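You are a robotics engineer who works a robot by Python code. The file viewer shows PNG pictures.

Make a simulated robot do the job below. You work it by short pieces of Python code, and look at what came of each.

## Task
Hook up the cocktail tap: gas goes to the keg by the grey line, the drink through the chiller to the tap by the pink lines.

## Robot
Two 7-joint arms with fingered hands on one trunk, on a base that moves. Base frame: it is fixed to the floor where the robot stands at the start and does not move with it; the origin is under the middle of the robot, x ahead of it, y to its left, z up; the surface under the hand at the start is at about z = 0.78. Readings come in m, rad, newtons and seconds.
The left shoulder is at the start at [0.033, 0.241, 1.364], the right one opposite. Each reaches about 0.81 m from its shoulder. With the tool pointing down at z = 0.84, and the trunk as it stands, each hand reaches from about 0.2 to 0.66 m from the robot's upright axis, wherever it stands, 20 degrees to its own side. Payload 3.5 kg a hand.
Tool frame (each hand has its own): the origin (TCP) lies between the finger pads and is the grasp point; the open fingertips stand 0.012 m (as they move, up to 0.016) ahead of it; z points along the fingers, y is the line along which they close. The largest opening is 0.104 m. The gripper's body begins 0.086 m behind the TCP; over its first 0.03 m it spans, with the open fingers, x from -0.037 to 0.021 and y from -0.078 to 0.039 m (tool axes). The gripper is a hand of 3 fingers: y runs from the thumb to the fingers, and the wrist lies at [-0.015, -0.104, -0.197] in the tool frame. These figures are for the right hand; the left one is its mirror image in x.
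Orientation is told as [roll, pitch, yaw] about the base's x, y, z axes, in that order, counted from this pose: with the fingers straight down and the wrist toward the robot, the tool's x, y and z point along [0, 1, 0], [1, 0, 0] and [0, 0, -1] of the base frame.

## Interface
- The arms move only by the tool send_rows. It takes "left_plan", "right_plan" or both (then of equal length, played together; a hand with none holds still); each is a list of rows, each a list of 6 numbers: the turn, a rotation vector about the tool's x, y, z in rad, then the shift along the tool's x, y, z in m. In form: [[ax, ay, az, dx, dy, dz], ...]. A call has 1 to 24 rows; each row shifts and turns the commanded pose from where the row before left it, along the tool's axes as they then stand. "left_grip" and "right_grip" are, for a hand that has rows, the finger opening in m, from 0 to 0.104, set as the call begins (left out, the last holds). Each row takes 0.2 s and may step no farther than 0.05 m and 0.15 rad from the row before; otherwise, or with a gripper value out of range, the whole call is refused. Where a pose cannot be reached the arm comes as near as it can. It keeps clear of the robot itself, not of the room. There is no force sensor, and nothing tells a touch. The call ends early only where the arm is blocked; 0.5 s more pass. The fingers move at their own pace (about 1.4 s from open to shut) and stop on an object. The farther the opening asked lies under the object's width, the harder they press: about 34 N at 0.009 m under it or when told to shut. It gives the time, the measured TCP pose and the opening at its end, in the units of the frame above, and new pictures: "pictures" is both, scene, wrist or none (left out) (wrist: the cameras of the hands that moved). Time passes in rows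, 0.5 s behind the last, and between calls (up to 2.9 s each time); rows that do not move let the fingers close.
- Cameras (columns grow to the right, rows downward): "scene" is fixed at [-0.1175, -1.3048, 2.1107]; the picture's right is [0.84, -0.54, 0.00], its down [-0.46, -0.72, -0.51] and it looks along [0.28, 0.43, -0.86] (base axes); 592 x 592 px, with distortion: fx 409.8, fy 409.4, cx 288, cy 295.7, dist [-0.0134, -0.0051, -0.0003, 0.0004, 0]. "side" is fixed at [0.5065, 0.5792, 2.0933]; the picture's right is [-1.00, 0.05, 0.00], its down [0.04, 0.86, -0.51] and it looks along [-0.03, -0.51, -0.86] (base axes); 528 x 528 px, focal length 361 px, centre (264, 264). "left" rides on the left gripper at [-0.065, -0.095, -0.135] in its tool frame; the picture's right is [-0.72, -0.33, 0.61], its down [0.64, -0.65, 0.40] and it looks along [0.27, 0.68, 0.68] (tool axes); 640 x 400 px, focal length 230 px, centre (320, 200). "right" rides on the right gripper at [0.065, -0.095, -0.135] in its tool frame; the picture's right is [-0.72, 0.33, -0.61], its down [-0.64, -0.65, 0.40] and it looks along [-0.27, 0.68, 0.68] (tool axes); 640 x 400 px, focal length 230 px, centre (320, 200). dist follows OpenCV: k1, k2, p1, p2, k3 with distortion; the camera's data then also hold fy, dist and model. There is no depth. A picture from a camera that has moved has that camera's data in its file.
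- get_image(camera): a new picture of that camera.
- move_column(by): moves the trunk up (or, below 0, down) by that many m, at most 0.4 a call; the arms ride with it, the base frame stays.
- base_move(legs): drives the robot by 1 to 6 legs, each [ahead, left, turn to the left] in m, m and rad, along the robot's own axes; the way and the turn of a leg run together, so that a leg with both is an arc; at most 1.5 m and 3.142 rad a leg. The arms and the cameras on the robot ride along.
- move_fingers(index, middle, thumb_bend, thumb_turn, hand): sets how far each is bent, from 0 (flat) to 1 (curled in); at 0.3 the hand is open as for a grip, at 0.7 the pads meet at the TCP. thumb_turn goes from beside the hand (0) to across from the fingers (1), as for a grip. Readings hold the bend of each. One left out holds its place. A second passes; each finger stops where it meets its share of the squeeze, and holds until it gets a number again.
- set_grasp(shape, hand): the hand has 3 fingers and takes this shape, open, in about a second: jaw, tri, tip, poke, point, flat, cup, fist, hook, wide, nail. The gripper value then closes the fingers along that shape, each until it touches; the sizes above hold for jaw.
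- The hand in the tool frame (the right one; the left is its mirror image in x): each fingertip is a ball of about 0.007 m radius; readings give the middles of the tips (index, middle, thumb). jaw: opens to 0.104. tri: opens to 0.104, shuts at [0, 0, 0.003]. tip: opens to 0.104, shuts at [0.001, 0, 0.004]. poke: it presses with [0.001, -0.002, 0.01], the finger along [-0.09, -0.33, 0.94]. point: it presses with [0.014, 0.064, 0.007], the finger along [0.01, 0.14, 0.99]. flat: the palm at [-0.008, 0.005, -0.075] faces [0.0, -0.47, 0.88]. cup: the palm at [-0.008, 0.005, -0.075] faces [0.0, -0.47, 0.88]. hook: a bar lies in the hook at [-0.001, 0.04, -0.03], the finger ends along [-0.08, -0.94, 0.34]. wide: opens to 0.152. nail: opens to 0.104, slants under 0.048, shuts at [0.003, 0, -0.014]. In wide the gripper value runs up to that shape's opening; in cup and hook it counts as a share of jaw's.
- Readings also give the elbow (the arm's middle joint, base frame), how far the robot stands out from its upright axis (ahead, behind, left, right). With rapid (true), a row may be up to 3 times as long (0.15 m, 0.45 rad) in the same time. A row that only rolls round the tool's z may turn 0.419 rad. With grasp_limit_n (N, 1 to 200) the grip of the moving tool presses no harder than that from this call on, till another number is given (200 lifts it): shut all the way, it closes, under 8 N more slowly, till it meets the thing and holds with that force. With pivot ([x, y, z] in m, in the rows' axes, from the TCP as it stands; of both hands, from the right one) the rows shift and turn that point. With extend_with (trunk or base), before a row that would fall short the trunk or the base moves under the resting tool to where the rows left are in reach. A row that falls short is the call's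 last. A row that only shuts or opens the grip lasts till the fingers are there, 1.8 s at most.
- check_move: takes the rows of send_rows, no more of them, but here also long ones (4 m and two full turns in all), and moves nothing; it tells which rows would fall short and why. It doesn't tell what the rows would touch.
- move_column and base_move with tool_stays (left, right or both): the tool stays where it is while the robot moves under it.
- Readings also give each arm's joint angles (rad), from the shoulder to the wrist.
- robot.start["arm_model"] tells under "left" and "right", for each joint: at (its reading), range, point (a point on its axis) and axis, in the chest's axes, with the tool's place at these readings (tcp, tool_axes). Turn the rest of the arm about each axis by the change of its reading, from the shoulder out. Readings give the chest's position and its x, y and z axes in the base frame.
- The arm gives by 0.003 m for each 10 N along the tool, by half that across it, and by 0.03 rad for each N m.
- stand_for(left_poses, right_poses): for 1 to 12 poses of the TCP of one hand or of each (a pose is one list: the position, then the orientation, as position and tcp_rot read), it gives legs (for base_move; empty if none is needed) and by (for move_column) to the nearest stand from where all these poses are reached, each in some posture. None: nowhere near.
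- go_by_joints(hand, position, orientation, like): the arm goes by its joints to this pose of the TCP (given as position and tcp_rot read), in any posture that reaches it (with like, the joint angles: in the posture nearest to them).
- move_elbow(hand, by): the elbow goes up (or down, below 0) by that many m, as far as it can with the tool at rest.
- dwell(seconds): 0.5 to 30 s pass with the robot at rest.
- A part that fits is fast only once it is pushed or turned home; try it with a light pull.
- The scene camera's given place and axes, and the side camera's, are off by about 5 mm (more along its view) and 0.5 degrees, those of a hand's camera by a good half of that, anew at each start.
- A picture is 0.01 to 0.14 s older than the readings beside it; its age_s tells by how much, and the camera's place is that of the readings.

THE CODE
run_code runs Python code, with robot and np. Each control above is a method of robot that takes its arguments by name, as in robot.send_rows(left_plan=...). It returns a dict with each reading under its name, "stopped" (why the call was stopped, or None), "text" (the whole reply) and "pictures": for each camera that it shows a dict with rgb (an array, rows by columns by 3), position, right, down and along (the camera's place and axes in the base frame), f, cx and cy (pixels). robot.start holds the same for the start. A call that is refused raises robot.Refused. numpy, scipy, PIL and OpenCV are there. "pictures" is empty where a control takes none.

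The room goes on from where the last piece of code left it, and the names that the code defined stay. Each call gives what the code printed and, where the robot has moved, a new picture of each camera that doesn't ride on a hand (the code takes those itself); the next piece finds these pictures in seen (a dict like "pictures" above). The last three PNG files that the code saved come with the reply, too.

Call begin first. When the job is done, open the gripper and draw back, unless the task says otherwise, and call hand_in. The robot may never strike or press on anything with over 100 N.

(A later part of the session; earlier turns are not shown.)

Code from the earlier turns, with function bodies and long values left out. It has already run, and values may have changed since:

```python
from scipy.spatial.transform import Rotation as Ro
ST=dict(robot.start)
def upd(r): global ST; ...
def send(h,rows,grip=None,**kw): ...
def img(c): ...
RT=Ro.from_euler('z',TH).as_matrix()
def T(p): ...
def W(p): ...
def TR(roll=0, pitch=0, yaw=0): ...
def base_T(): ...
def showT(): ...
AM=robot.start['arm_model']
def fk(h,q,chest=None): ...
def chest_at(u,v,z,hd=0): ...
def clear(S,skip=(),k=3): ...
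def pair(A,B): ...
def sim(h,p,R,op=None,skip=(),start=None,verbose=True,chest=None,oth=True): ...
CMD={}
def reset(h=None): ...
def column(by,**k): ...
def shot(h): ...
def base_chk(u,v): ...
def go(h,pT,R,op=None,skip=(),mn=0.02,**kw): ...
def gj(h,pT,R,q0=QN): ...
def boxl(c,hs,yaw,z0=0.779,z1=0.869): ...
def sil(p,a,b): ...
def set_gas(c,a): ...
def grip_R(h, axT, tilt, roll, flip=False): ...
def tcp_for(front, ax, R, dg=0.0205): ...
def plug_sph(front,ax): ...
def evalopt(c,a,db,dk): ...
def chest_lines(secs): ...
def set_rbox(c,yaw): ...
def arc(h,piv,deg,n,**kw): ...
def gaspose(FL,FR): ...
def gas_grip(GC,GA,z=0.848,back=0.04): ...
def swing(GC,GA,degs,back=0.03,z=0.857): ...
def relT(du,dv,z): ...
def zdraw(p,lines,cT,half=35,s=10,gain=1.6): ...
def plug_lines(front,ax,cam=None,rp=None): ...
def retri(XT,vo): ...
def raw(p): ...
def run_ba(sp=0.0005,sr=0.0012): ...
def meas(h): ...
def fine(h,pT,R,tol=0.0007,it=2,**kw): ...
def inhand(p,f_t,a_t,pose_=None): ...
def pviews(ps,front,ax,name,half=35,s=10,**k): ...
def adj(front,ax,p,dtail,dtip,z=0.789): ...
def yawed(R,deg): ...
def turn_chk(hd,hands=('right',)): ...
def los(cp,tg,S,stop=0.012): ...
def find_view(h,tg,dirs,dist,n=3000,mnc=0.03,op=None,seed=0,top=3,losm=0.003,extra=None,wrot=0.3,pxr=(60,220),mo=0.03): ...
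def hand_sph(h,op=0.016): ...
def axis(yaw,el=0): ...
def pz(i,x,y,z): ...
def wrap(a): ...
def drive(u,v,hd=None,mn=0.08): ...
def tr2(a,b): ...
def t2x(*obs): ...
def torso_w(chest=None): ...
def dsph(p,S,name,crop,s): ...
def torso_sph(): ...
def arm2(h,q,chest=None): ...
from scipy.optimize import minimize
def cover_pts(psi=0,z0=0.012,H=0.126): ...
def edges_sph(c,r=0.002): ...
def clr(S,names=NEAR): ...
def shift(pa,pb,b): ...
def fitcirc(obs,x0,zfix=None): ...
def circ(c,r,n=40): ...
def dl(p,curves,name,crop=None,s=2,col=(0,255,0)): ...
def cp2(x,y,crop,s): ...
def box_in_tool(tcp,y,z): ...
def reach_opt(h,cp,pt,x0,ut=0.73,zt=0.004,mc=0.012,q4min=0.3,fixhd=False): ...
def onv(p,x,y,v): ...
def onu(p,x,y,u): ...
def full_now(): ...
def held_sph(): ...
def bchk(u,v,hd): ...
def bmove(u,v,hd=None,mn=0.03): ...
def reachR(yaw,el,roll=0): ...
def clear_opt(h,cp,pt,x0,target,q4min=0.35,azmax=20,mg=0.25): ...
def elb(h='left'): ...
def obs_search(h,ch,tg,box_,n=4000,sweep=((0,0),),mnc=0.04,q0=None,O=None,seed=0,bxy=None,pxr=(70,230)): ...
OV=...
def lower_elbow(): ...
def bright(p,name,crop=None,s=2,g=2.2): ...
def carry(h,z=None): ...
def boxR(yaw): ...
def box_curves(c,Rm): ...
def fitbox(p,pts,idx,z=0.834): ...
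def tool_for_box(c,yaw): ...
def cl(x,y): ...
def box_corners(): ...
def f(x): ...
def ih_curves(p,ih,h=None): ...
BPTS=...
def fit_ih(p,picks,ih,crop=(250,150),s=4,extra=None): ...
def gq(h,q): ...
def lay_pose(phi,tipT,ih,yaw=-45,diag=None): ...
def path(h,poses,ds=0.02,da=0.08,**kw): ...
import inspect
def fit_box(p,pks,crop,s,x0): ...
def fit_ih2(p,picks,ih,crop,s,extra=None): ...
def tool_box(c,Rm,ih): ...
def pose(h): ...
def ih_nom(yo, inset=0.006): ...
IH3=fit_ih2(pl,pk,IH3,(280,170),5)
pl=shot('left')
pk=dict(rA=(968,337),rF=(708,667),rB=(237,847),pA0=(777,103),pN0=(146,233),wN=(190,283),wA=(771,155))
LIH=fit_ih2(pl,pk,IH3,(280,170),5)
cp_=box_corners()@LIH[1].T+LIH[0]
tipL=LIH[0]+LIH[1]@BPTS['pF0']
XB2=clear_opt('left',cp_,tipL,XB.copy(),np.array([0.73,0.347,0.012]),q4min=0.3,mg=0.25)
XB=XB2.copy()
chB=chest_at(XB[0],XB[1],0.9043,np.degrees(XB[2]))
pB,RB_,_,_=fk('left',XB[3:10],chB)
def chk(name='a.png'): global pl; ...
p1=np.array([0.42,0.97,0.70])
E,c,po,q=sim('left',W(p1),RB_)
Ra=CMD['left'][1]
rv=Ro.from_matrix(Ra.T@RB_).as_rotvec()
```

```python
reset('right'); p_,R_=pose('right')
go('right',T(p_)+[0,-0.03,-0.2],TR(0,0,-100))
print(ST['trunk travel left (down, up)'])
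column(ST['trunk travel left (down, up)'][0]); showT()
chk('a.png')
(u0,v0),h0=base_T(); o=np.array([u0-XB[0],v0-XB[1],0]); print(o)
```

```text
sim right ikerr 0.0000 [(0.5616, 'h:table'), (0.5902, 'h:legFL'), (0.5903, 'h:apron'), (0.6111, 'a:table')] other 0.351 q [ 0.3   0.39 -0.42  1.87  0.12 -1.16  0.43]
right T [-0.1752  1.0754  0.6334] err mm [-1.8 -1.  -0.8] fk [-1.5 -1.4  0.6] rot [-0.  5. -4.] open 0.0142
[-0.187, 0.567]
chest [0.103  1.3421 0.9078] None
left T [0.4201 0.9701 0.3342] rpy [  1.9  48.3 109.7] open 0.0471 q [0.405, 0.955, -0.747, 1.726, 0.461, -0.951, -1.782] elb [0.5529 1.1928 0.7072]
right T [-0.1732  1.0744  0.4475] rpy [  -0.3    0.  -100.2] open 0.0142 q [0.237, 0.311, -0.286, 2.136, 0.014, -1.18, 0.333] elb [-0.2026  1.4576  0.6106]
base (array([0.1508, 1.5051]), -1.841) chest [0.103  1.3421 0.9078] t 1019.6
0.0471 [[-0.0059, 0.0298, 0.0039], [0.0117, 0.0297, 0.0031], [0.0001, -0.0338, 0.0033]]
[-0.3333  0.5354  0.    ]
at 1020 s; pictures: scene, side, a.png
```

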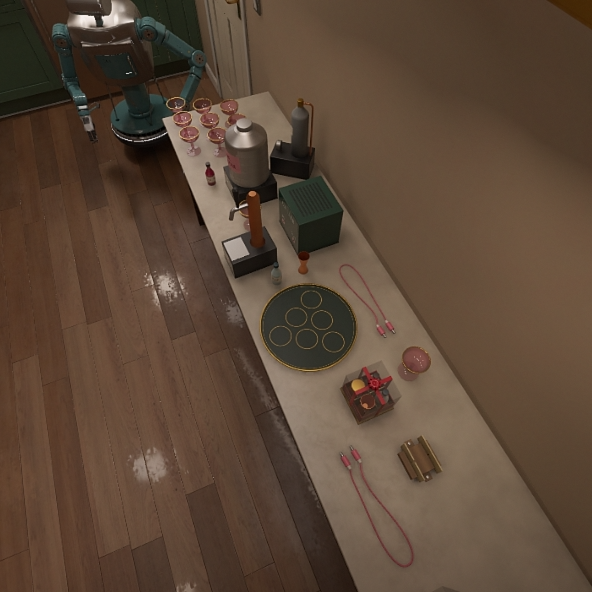

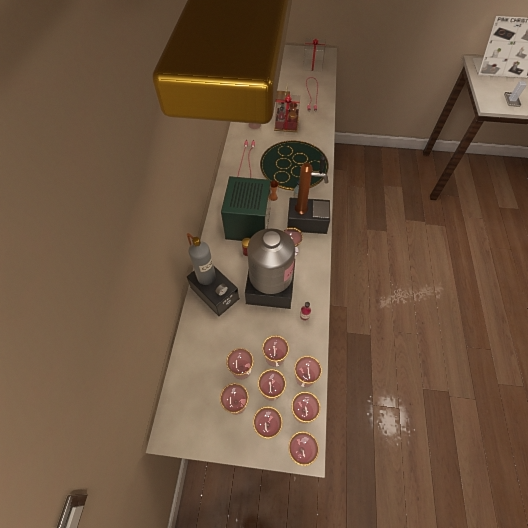

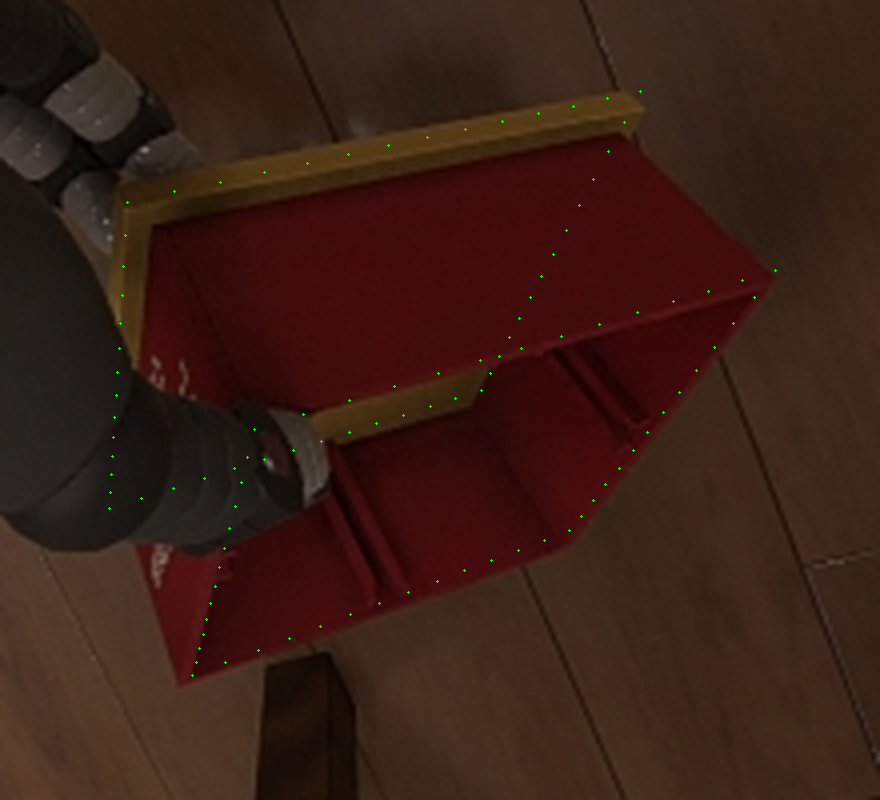

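```python
r=upd(robot.move_elbow(hand='left',by=-0.15)); print(r['stopped'], r['text'][-300:] if r['stopped'] else ''); elb(); reset()
chk('a.png')
```

```text
None 
q [0.185, 0.08, 0.3, 1.73, 0.126, -1.265, -2.824] elbow@stand [0.712 0.777 0.602] clr@stand [(-0.0303, 'legBL'), (0.0569, 'wall'), (0.0723, 'table')] chest z 0.9057
0.0471 [[-0.0059, 0.0298, 0.0039], [0.0117, 0.0297, 0.0031], [0.001, -0.0326, 0.0029]]
at 1023 s; pictures: scene, side, a.png
```

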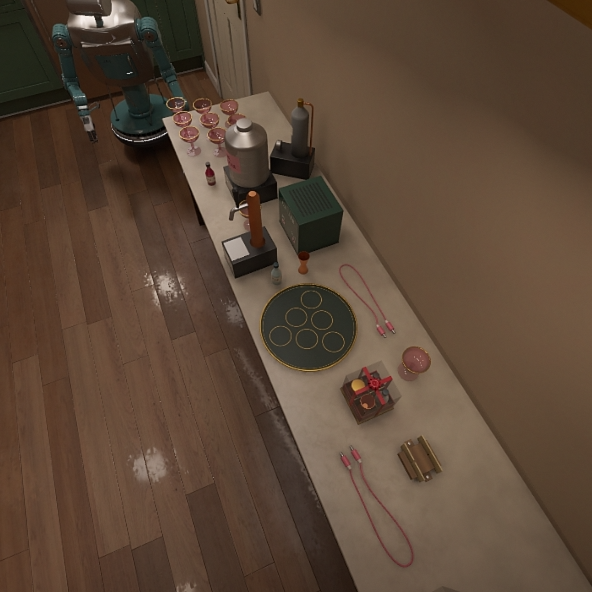

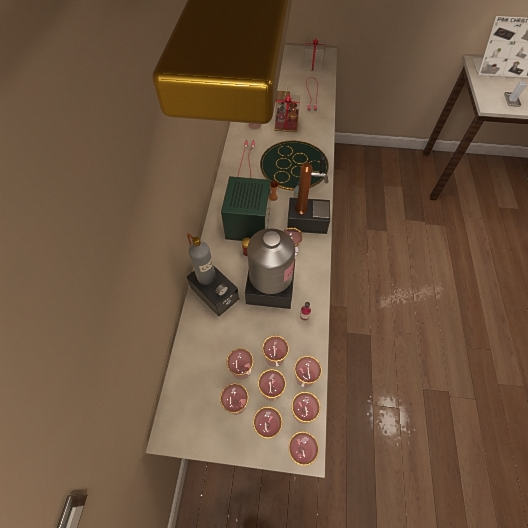

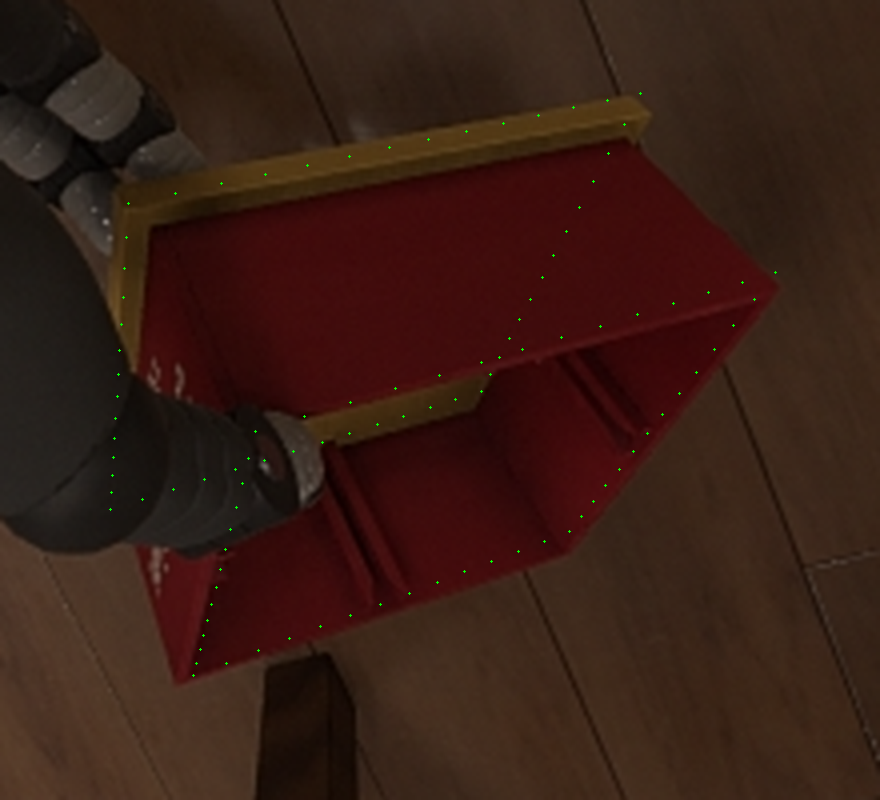

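```python
pR=T(pB)+o+np.array([-0.005,0.005,0.035])
E,c,po,q=sim('left',W(pR),RB_)
path('left',[(pR,RB_)],0.015,0.05); elb()
print(clear(full_now()))
gj('right',OV[1][0]+o+np.array([0.016,0,0]),OV[1][1],OV[1][2]); elb('right')
chk('a.png')
pr=shot('right'); dl(pr,ih_curves(pr,LIH,'oth'),'b.png',None,2)
```

```text
sim left ikerr 0.0000 [(0.3161, 'h:dframe'), (0.3361, 'h:wall'), (0.3593, 'h:legFL'), (0.3697, 'a:dhandle')] other 0.342 q [ 0.42 -0.01  0.22  0.91 -0.06 -0.64 -2.72]
left T [0.3589 0.9919 0.1782] err mm [-0.2 -1.3  2. ] rot [-6.  1. -1.] q [0.421, 0.202, -0.223, 0.915, 0.077, -0.642, -2.347]
q [0.421, 0.202, -0.223, 0.915, 0.077, -0.642, -2.347] elbow@stand [0.714 0.703 0.598] clr@stand [(-0.0016, 'legBL'), (0.0466, 'table'), (0.0521, 'wall')] chest z 0.9054
[(0.2709, 'legFL'), (0.3417, 'dframe'), (0.3603, 'wall')]
gj right [ 0.32  0.09 -0.88  1.07 -0.32  0.22  0.  ] 0.0000
joint path (0.4815, 'legFL')
None
q [0.323, 0.089, -0.88, 1.059, -0.309, 0.229, -0.01] elbow@stand [0.204 0.886 0.595] clr@stand [(0.0683, 'legFL'), (0.1889, 'table'), (0.2033, 'g7')] chest z 0.9053
0.047 [[-0.0059, 0.0298, 0.0039], [0.0121, 0.0297, 0.0031], [0.0005, -0.0332, 0.0026]]
at 1028 s; pictures: scene, side, a.png, b.png
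```

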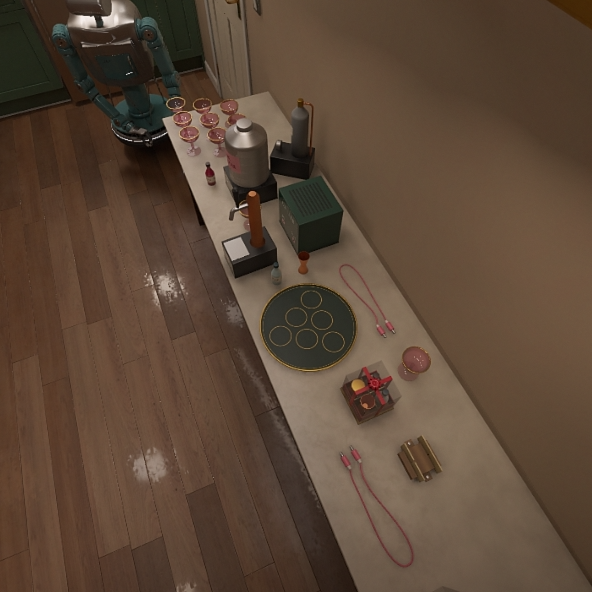

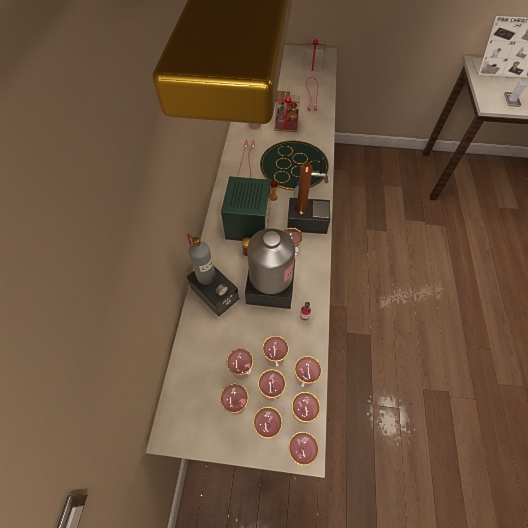

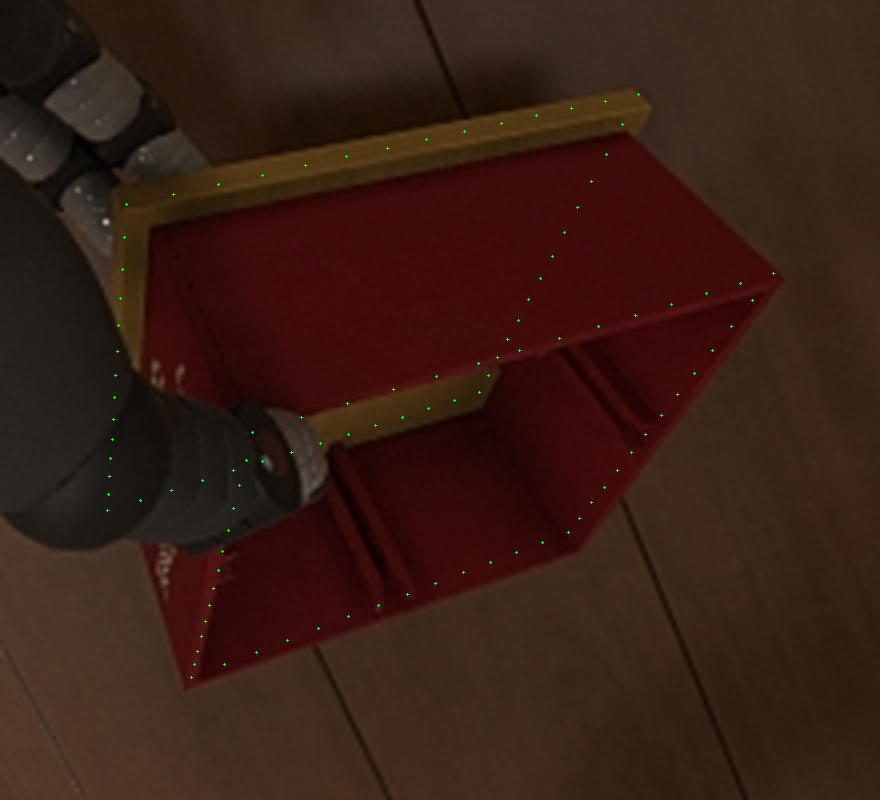

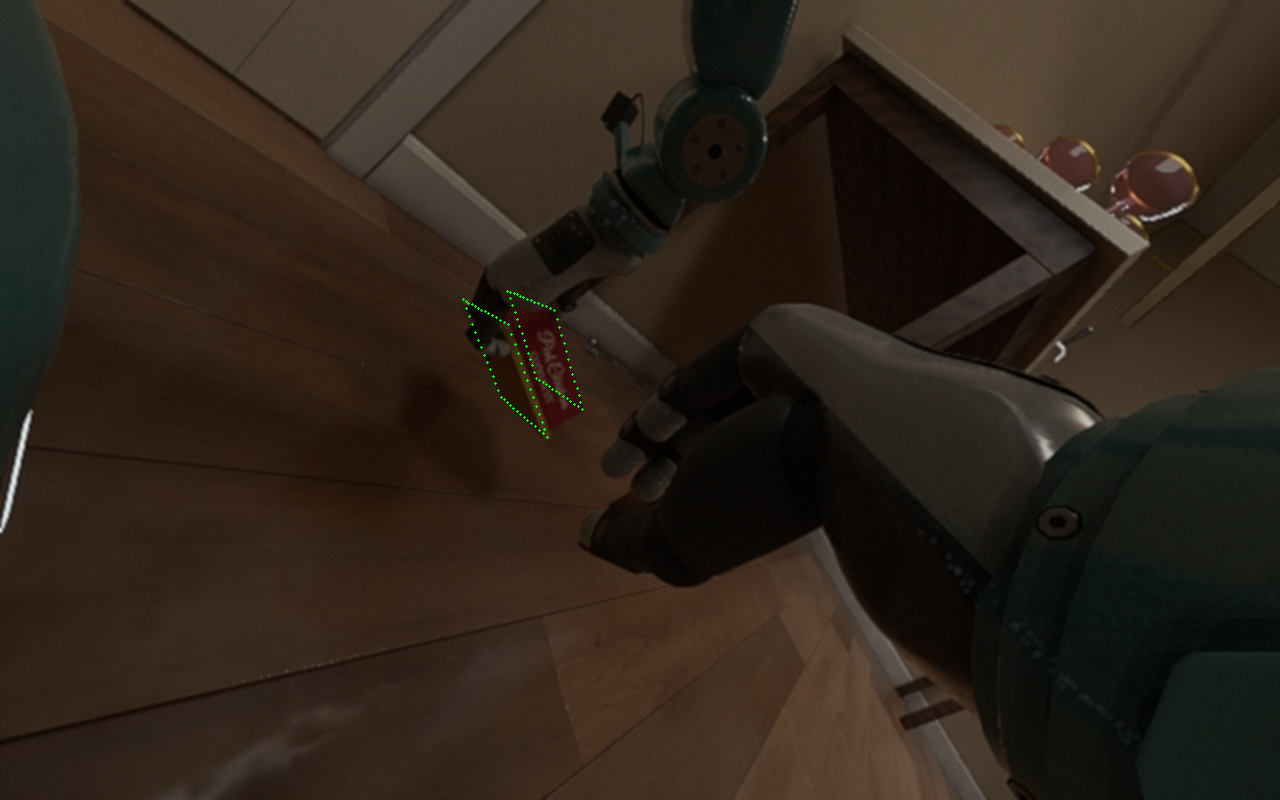

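```python
dl(pl,[],'a.png',(280,170,500,370),5)
```

```text
at 1028 s; pictures: a.png
```

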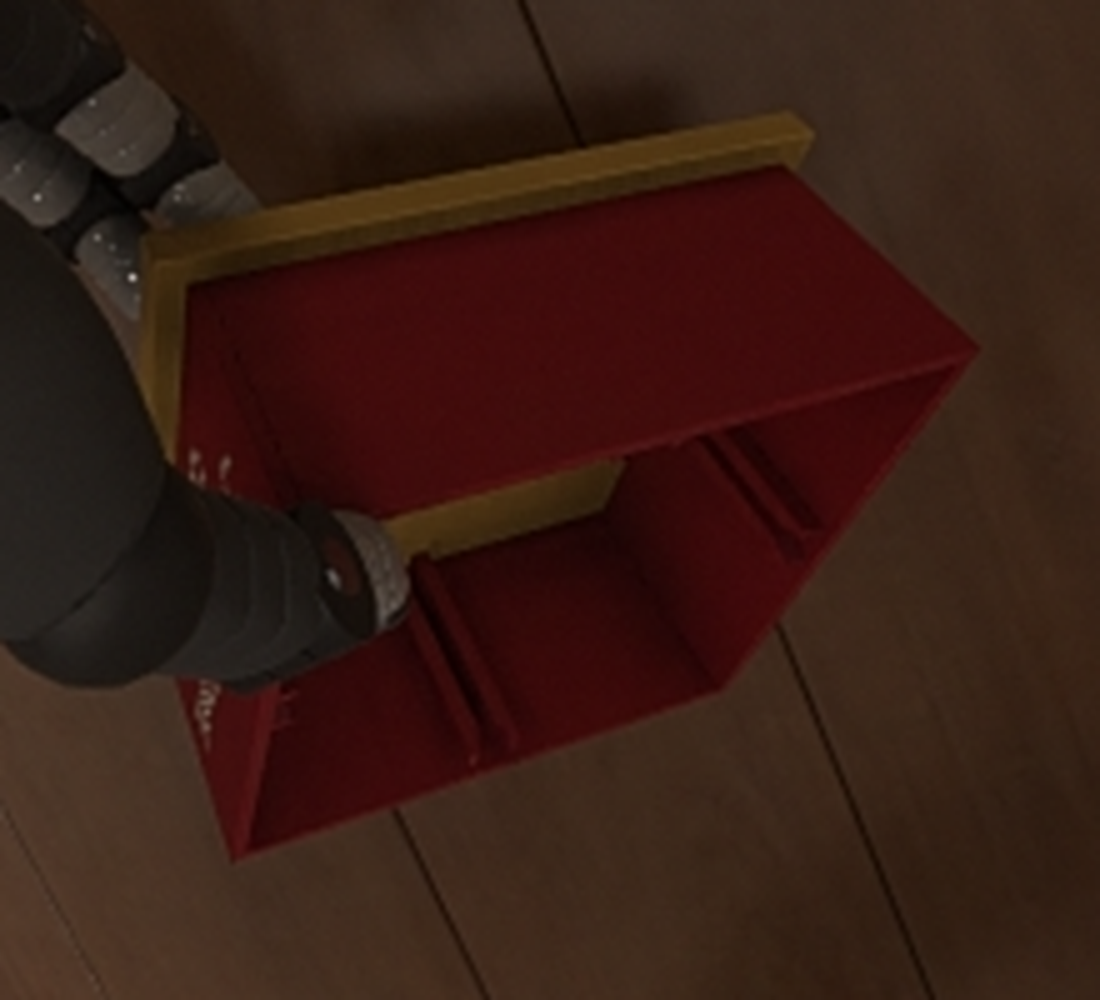

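```python
pk=dict(rA=(981,348),rF=(722,689),rB=(234,861),pA0=(790,111),pN0=(143,234),wN=(188,286),wA=(784,165))
LIH=fit_ih2(pl,pk,LIH,(280,170),5)
cp_=box_corners()@LIH[1].T+LIH[0]; tipL=LIH[0]+LIH[1]@BPTS['pF0']
for tg in ([0.73,0.34,0.008],[0.725,0.345,0.008],[0.72,0.345,0.008]):
    X_=clear_opt('left',cp_,tipL,XB.copy(),np.array(tg),q4min=0.25,mg=0.25)
```

```text
res [ 0.1  1.5  0.2 -0.1  0.4  0.3  0.5 -0.1  0.1  0.3  0.2 -1.  -1.6 -1. ] drot deg [ 1.7 -0.3  0.4] tip [-0.0016  0.0173  0.1679] reach 0.3853
rN [-0.0004 -0.031  -0.0065]
pN0 [ 0.0001  0.0237 -0.013 ]
[0.51 0.96] -110.0 [ 0.59  0.07  0.23  0.45  0.04 -0.39 -2.75] clr 0.0091 [0.73  0.34  0.008] -0.0 el [0.677  0.6374 0.5983] tcp [0.7009 0.4465 0.1357] y [-0.23  0.65 -0.73] z [ 0.19 -0.7  -0.69] x [-0.95 -0.3   0.04]
[0.508 0.965] -109.0 [ 0.6   0.05  0.25  0.45 -0.   -0.39 -2.75] clr 0.0141 [0.725 0.345 0.008] -0.0 el [0.6737 0.6417 0.5987] tcp [0.696  0.4512 0.1359] y [-0.24  0.65 -0.73] z [ 0.19 -0.7  -0.69] x [-0.95 -0.3   0.04]
[0.51  0.967] -110.0 [ 0.6   0.05  0.24  0.44  0.02 -0.39 -2.75] clr 0.0149 [0.72  0.345 0.008] -0.0 el [0.6731 0.6423 0.5988] tcp [0.6923 0.4515 0.136 ] y [-0.24  0.65 -0.72] z [ 0.18 -0.7  -0.69] x [-0.95 -0.29  0.05]
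at 1028 s; pictures: none, as the robot has not moved
```

```python
XB=clear_opt('left',cp_,tipL,XB.copy(),np.array([0.725,0.345,0.008]),q4min=0.25,mg=0.25)
chB=chest_at(XB[0],XB[1],0.9043,np.degrees(XB[2])); pB,RB_,_,_=fk('left',XB[3:10],chB)
bmove(0.15,1.505,np.degrees(XB[2]))
(u0,v0),h0=base_T(); o=np.array([u0-XB[0],v0-XB[1],0]); print(o)
def tipT():
    p,R=pose('left'); return T(p+R@tipL)
pR=T(pB)+o+np.array([0,0,0.012])
path('left',[(pR,RB_)],0.02,0.06,grasp_limit_n=13); elb(); print(tipT()-o)
r=upd(robot.move_elbow(hand='left',by=-0.05)); elb(); print(tipT()-o, r['stopped']); reset()
chk('a.png')
```

```text
[0.508 0.965] -109.0 [ 0.6   0.05  0.25  0.45 -0.   -0.39 -2.75] clr 0.0141 [0.725 0.345 0.008] -0.0 el [0.6737 0.6417 0.5987] tcp [0.696  0.4512 0.1359] y [-0.24  0.65 -0.73] z [ 0.19 -0.7  -0.69] x [-0.95 -0.3   0.04]
bchk [(0.2426, 'legFL'), (0.3412, 'dframe'), (0.3598, 'wall')]
base [0.1513 1.5048] -109.3
[-0.3567  0.5402  0.    ]
left T [0.3398 0.9936 0.1495] err mm [0.6 2.2 1.6] rot [-1.  3. -1.] q [0.51, 0.192, -0.239, 0.649, 0.192, -0.483, -2.409]
q [0.51, 0.192, -0.239, 0.649, 0.192, -0.483, -2.409] elbow@stand [0.707 0.661 0.6  ] clr@stand [(-0.013, 'legBL'), (0.022, 'table'), (0.0379, 'apron')] chest z 0.906
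[0.7251 0.347  0.0216]
q [0.508, 0.192, -0.239, 0.651, 0.194, -0.485, -2.41] elbow@stand [0.707 0.661 0.599] clr@stand [(-0.0129, 'legBL'), (0.0222, 'table'), (0.0382, 'apron')] chest z 0.9059
[0.725  0.3471 0.0216] None
0.0467 [[-0.0059, 0.0298, 0.0039], [0.011, 0.0304, 0.0036], [-0.0017, -0.0335, 0.0031]]
at 1031 s; pictures: scene, side, a.png
```

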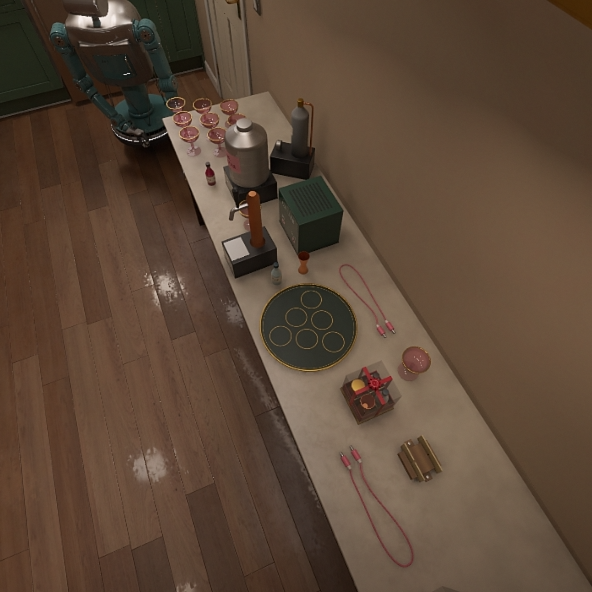

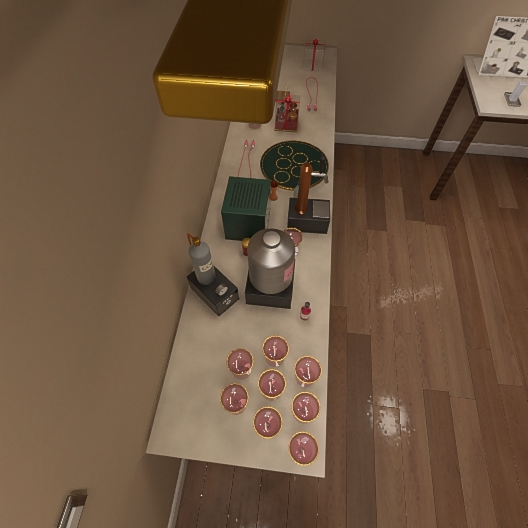

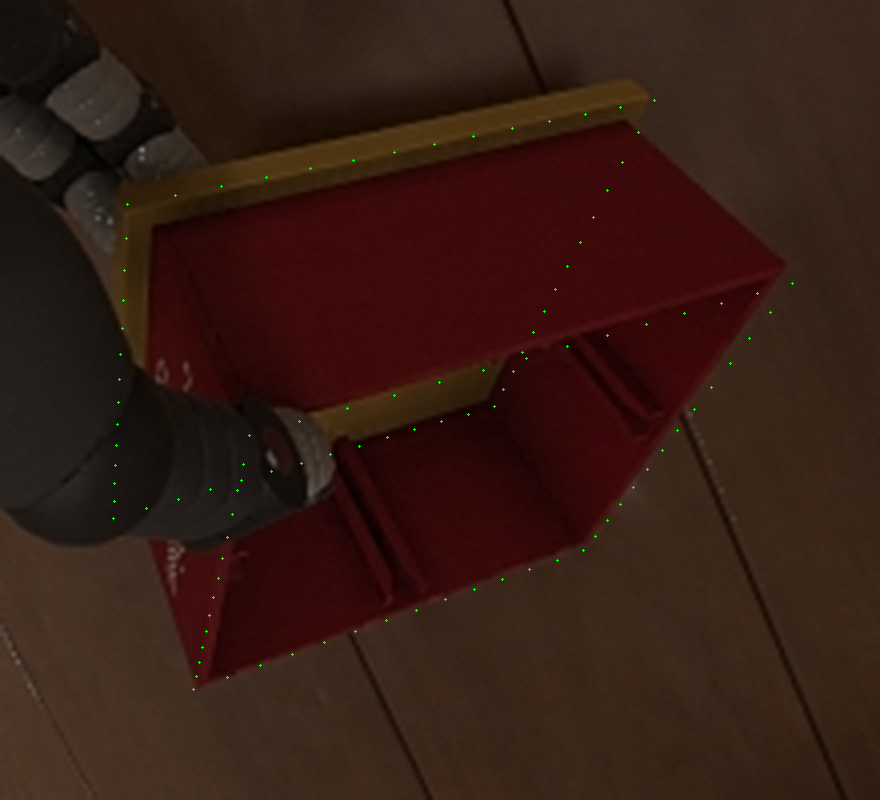

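```python
pk=dict(rA=(786,264),rF=(583,543),rB=(195,688),pA0=(632,78),pN0=(117,189),wN=(153,228),wA=(626,122))
LIH=fit_ih2(pl,pk,LIH,(280,170),4)
cp_=box_corners()@LIH[1].T+LIH[0]; tipL=LIH[0]+LIH[1]@BPTS['pF0']
def clear_opt2(h,cp,pt,x0,target,q4min=0.25,q3max=3,gx=0.2,mg=0.2):
    rng=np.array(AM[h]['range']); es=edges_sph(cp); hs=hand_sph(h,0.054); cache={}
    def ev(x):
        k=x.tobytes()
        if k in cache: return cache[k]
        ch=chest_at(x[0],x[1],0.9055,np.degrees(x[2])); q=x[3:10]
        p,R,_,_=fk(h,q,ch); P_=T(p+R@pt)
        A=arm2(h,q,ch); Hs=np.hstack([hs[:,:3]@R.T+p,hs[:,3:]]); Cs=np.hstack([es[:,:3]@R.T+p,es[:,3:]]); Tt=torso_w(ch)
        base=np.array([[*W([x[0],x[1],0.1]),0.245]]); y=R[:,1]@RT; xx=R[:,0]@RT
        az=np.degrees(np.arctan2(y[0],y[1]))
        c=np.r_[clr(A)-x[10],clr(np.vstack([Hs,Cs]))-0.012,clr(Tt)-0.025,clr(base,['legFL','legBL','wall','dframe'])-0.03,(cp@R.T+p)[:,2]-0.001,pair(A[12:],Tt[:-2])-0.005,(25-az)/100,(az+25)/100,gx-xx[2],xx[2]+gx]
        cache[k]=(P_,c); return cache[k]
    bnds=[(0,0.6),(0.7,1.3),(-3.5,1)]+[(a+mg,b-mg) for a,b in rng]+[(-0.05,0.06)]; bnds[6]=(q4min,2); bnds[5]=(-2,min(2,q3max))
    s=minimize(lambda x:-x[10],x0,method='SLSQP',bounds=bnds,constraints=[{'type':'ineq','fun':lambda x:ev(x)[1]},{'type':'eq','fun':lambda x:ev(x)[0]-target}],options={'maxiter':120})
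    x=s.x; P_,c=ev(x); ch=chest_at(x[0],x[1],0.9055,np.degrees(x[2])); p,R,pts,_=fk(h,x[3:10],ch)
    print(x[:2].round(3),np.degrees(x[2]).round(0),x[3:10].round(2),'clr %.4f'%x[10],P_.round(3),round(c.min(),4),'el',T(pts[3]),'tcp',T(p),'y',T(R[:,1]).round(2),'x',T(R[:,0]).round(2),clear(arm2(h,x[3:10],ch)),clear(torso_w(ch),k=1))
    return x
tg=np.array([0.728,0.345,0.007])
Xa=clear_opt2('left',cp_,tipL,XB.copy(),tg)
x0=XB.copy(); x0[5]=-0.25; x0[9]=-2.4
Xb=clear_opt2('left',cp_,tipL,x0,tg,q3max=-0.25)
x0[2]=np.radians(-85); x0[0]=0.36; x0[1]=0.95
Xc=clear_opt2('left',cp_,tipL,x0,tg,q3max=-0.25)
```

```text
res [ 0.4  1.8  0.2 -0.4  0.8  0.3  0.1  0.1 -0.2 -0.2  0.2 -1.  -1.5 -1. ] drot deg [-0.6 -0.4 -0.9] tip [-0.0036  0.0187  0.1676] reach 0.3856
rN [-0.0019 -0.0316 -0.0062]
pN0 [-0.0004  0.0231 -0.0134]
[0.505 0.958] -108.0 [ 0.59  0.05  0.27  0.46  0.08 -0.39 -2.8 ] clr 0.0109 [0.728 0.345 0.007] -0.0 el [0.676  0.6393 0.5996] tcp [0.6971 0.4483 0.1367] y [-0.29  0.63 -0.72] x [-0.94 -0.35  0.08] [(0.0109, 'legBL'), (0.0109, 'table'), (0.0248, 'apron')] [(0.0426, 'table')]
[0.436 0.927] -97.0 [ 0.66  0.13 -0.25  0.36  0.17 -0.38 -2.8 ] clr 0.0067 [0.728 0.345 0.007] -0.0 el [0.672  0.628  0.6049] tcp [0.706  0.4497 0.1374] y [-0.07  0.7  -0.71] x [-0.99 -0.13 -0.03] [(0.0067, 'legBL'), (0.0067, 'table'), (0.0164, 'apron')] [(0.025, 'table')]
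[0.434 0.927] -97.0 [ 0.66  0.13 -0.25  0.35  0.37 -0.34 -2.77] clr 0.0067 [0.728 0.345 0.007] -0.0 el [0.6716 0.6277 0.6052] tcp [0.6981 0.4483 0.1369] y [-0.28  0.64 -0.72] x [-0.94 -0.33  0.07] [(0.0067, 'legBL'), (0.0067, 'table'), (0.0163, 'apron')] [(0.025, 'table')]
at 1031 s; pictures: none, as the robot has not moved
```

```python
XB=clear_opt2('left',cp_,tipL,Xa.copy(),np.array([0.728,0.348,0.009]),mg=0.22)
chB=chest_at(XB[0],XB[1],0.9055,np.degrees(XB[2])); pB,RB_,_,_=fk('left',XB[3:10],chB)
bmove(0.15,1.505,np.degrees(XB[2]))
(u0,v0),h0=base_T(); o=np.array([u0-XB[0],v0-XB[1],0])
qa=np.array(ST['left_joint angles']); qb=XB[3:10]
for a in np.linspace(0,1,5):
    p_,R_,_,_=fk('left',qa+a*(qb-qa)); print((T(p_+R_@tipL)-o).round(4),R_[2,0].round(3))
gq('left',qb); elb(); print(tipT()-o)
chk('a.png'); print(tipT()-o)
pr=shot('right'); dl(pr,ih_curves(pr,LIH,'oth'),'b.png',(180,90,380,250),6)
```

```text
[0.499 0.962] -107.0 [ 0.61  0.04  0.29  0.45  0.02 -0.38 -2.78] clr 0.0163 [0.728 0.348 0.009] -0.0 el [0.6714 0.6439 0.6001] tcp [0.6951 0.4519 0.1377] y [-0.29  0.62 -0.72] x [-0.93 -0.35  0.07] [(0.0163, 'legBL'), (0.0163, 'table'), (0.0298, 'apron')] [(0.0472, 'table')]
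bchk [(0.2673, 'legFL'), (0.3432, 'dframe'), (0.3627, 'wall')]
bchk [(0.276, 'legFL'), (0.3411, 'dframe'), (0.3603, 'wall')]
base [0.1484 1.4998] -107.2
[0.7413 0.3525 0.0192] 0.047
[0.746  0.3417 0.0209] 0.051
[0.7467 0.3385 0.0194] 0.055
[0.7419 0.3417 0.0151] 0.061
[0.7303 0.3501 0.0085] 0.072
gj left [ 0.61  0.04  0.29  0.45  0.02 -0.38 -2.78] 0.0000
joint path (0.3546, 'legFL')
None
q [0.613, 0.059, 0.192, 0.426, 0.058, -0.374, -2.716] elbow@stand [0.676 0.642 0.601] clr@stand [(0.0107, 'legBL'), (0.0155, 'table'), (0.0283, 'apron')] chest z 0.9054
[0.732  0.3497 0.0086]
0.0473 [[-0.0059, 0.0298, 0.0039], [0.011, 0.0304, 0.0036], [-0.0017, -0.0335, 0.0031]]
[0.7319 0.3495 0.0087]
at 1035 s; pictures: scene, side, a.png, b.png
```

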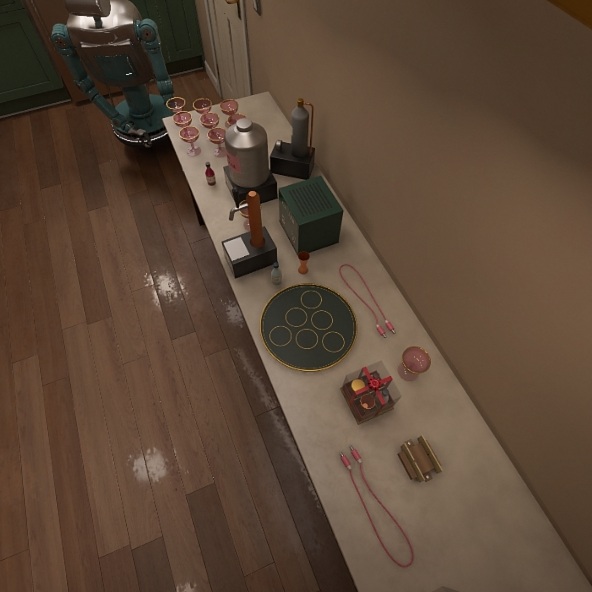

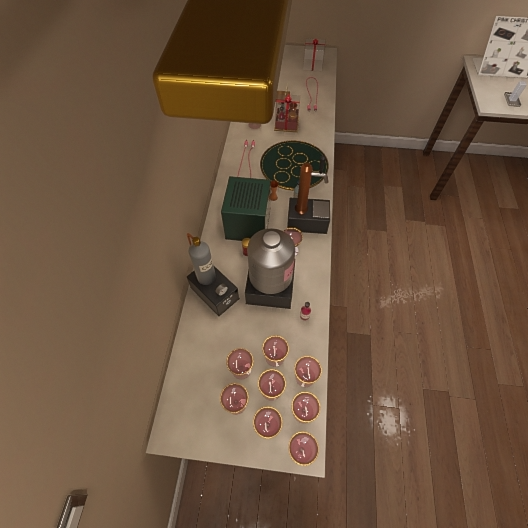

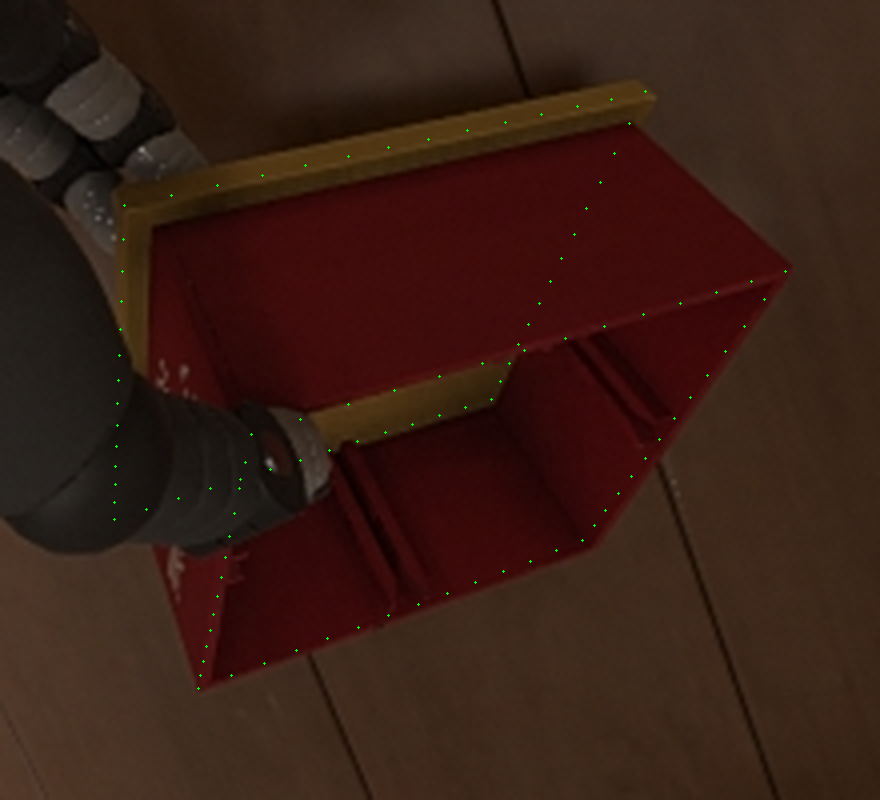

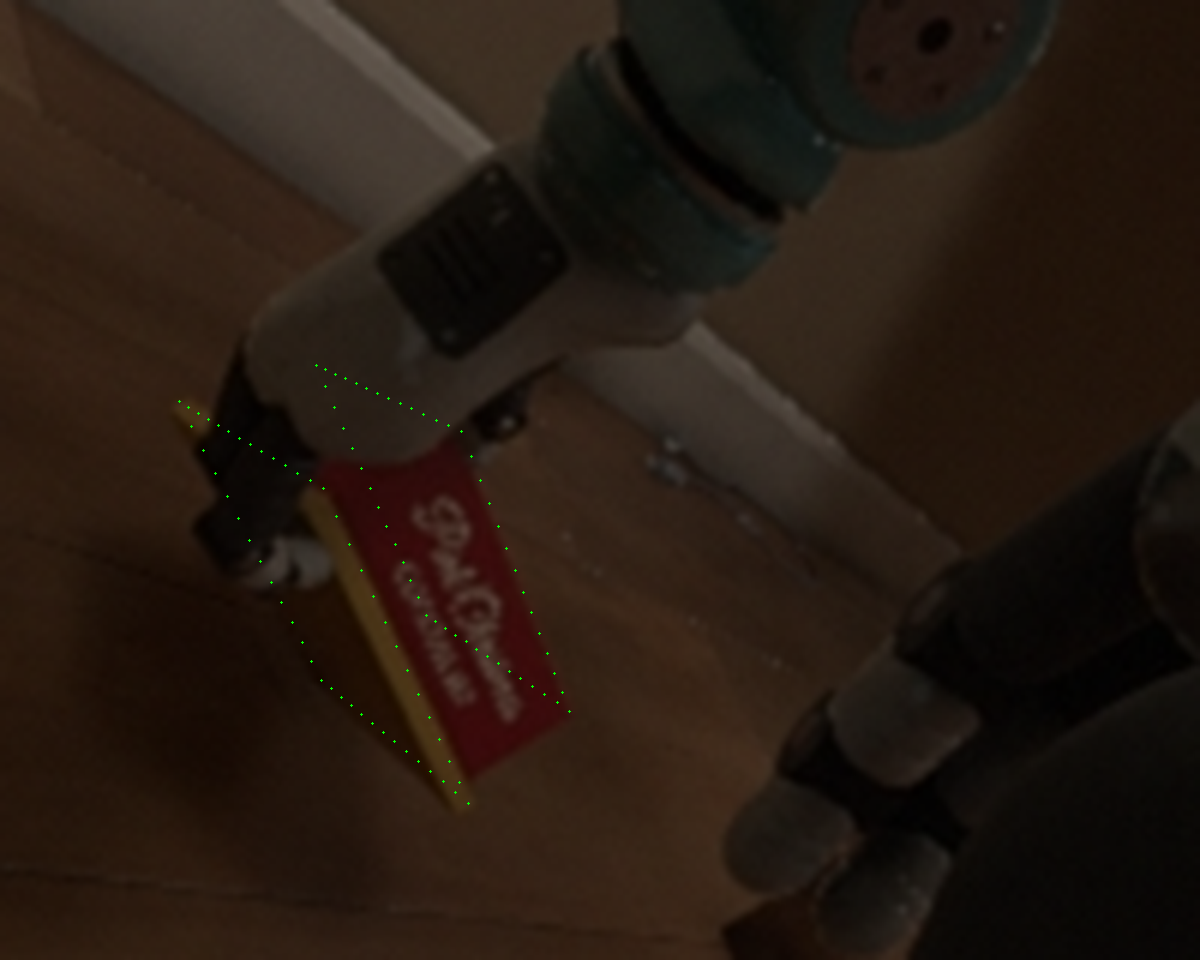

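```python
def clr_at(u,v):
    (u0,v0),h0=base_T(); S=full_now(); S[:,:3]+=W([u-u0,v-v0,0]); return clear(S)
for du in (-0.09,-0.075,-0.06,-0.045):
    print(du,[(round(v,2),clr_at(XB[0]+du,v)[0]) for v in (1.2,1.12,1.06,1.0,XB[1])])
```

```text
-0.09 [(1.2, (0.0381, 'legBL')), (1.12, (0.018, 'legBL')), (1.06, (0.0287, 'legBL')), (1.0, (0.0379, 'legBL')), (np.float64(0.96), (0.0156, 'table'))]
-0.075 [(1.2, (0.0264, 'legBL')), (1.12, (0.003, 'legBL')), (1.06, (0.0152, 'legBL')), (1.0, (0.023, 'legBL')), (np.float64(0.96), (0.0156, 'table'))]
-0.06 [(1.2, (0.0162, 'legBL')), (1.12, (-0.012, 'legBL')), (1.06, (0.0075, 'legBL')), (1.0, (0.0082, 'legBL')), (np.float64(0.96), (0.0156, 'table'))]
-0.045 [(1.2, (0.0012, 'legBL')), (1.12, (-0.0248, 'legBL')), (1.06, (-0.0069, 'legBL')), (1.0, (-0.0063, 'legBL')), (np.float64(0.96), (0.0156, 'table'))]
at 1035 s; pictures: none, as the robot has not moved
```

```python
bmove(XB[0]-0.10,1.30,None,mn=0.03)
bmove(XB[0]-0.10,0.995,np.degrees(XB[2]),mn=0.012)
print(tipT(), clear(full_now())); elb()
chk('a.png')
pr=shot('right'); dl(pr,ih_curves(pr,LIH,'oth'),'b.png',None,2)
```

```text
bchk [(0.1001, 'legBL'), (0.119, 'wall'), (0.1428, 'dhandle')]
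base [0.3948 1.3042] -107.1
bchk [(0.0329, 'legBL'), (0.0413, 'legFL'), (0.0475, 'table')]
base [0.3968 1.0057] -107.2
[0.6325 0.3948 0.0089] [(0.0465, 'legBL'), (0.0521, 'legFL'), (0.0591, 'table')]
q [0.613, 0.059, 0.19, 0.426, 0.058, -0.374, -2.716] elbow@stand [0.68  0.643 0.601] clr@stand [(0.0075, 'legBL'), (0.0162, 'table'), (0.029, 'apron')] chest z 0.9062
0.0473 [[-0.0059, 0.0298, 0.0039], [0.012, 0.0296, 0.0035], [-0.0004, -0.0328, 0.0028]]
at 1040 s; pictures: scene, side, a.png, b.png
```

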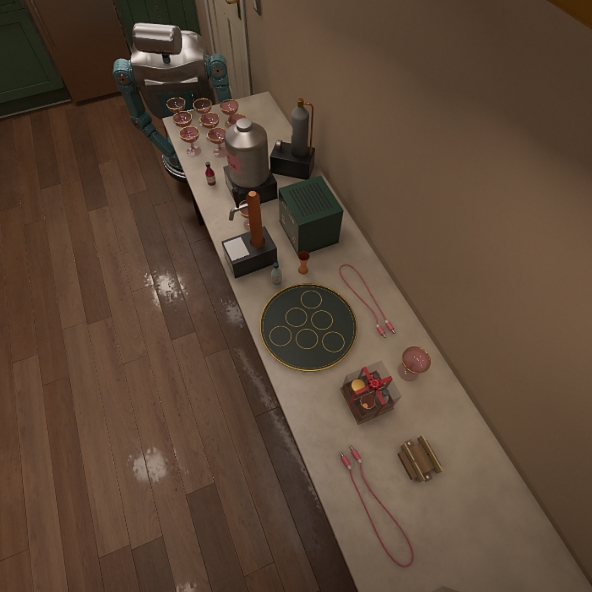

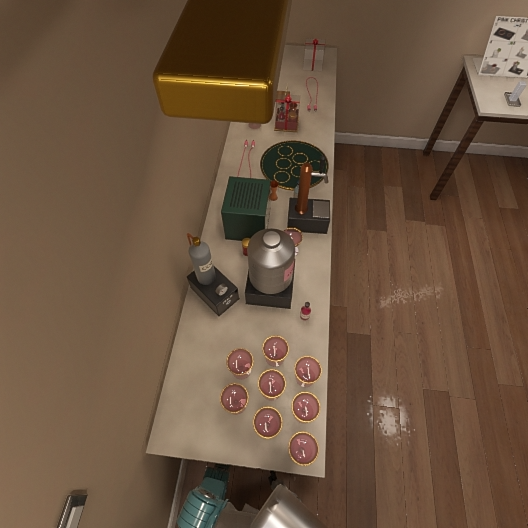

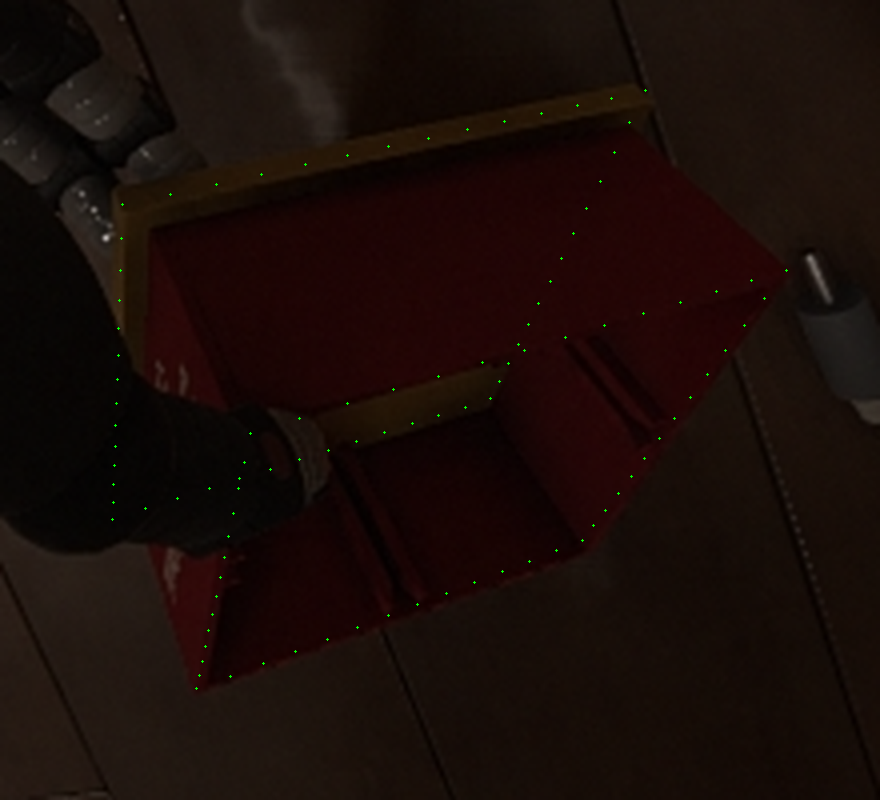

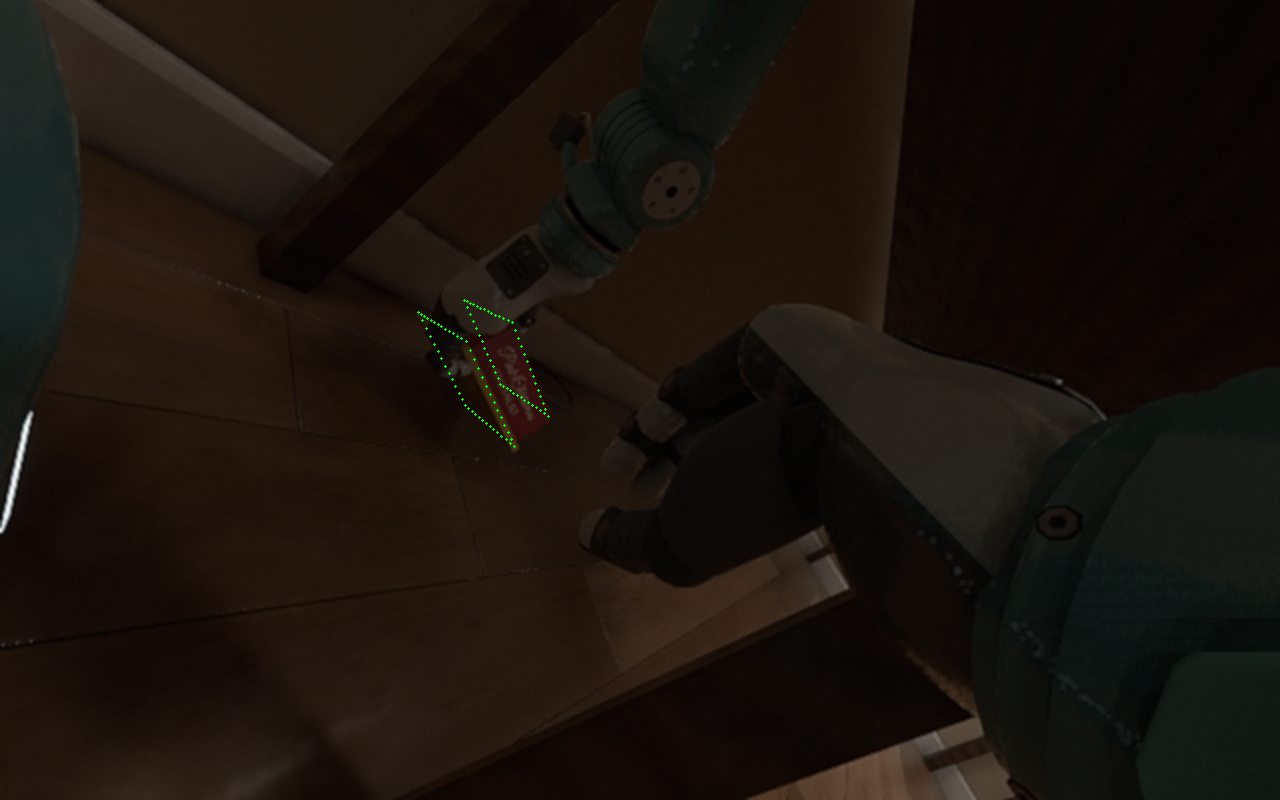

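```python
def enh(p,crop,s,name,g=3.0,curves=(),n=1,h=None):
    a=p['rgb'].astype(float)
    a=np.clip(255*(a*g/255)**0.8,0,255).astype(np.uint8); q_=dict(p); q_['rgb']=a; dl(q_,list(curves),name,crop,s)
def avg(h,n=4):
    p=shot(h); a=p['rgb'].astype(float)
    for i in range(n-1): a+=img(h)['rgb']
    p['rgb']=a/n; return p
pl=avg('left'); enh(pl,(420,170,640,400),5,'a.png',3.5)
pr=avg('right'); enh(pr,(190,130,330,250),8,'b.png',3.5)
```

```text
at 1040 s; pictures: a.png, b.png
```

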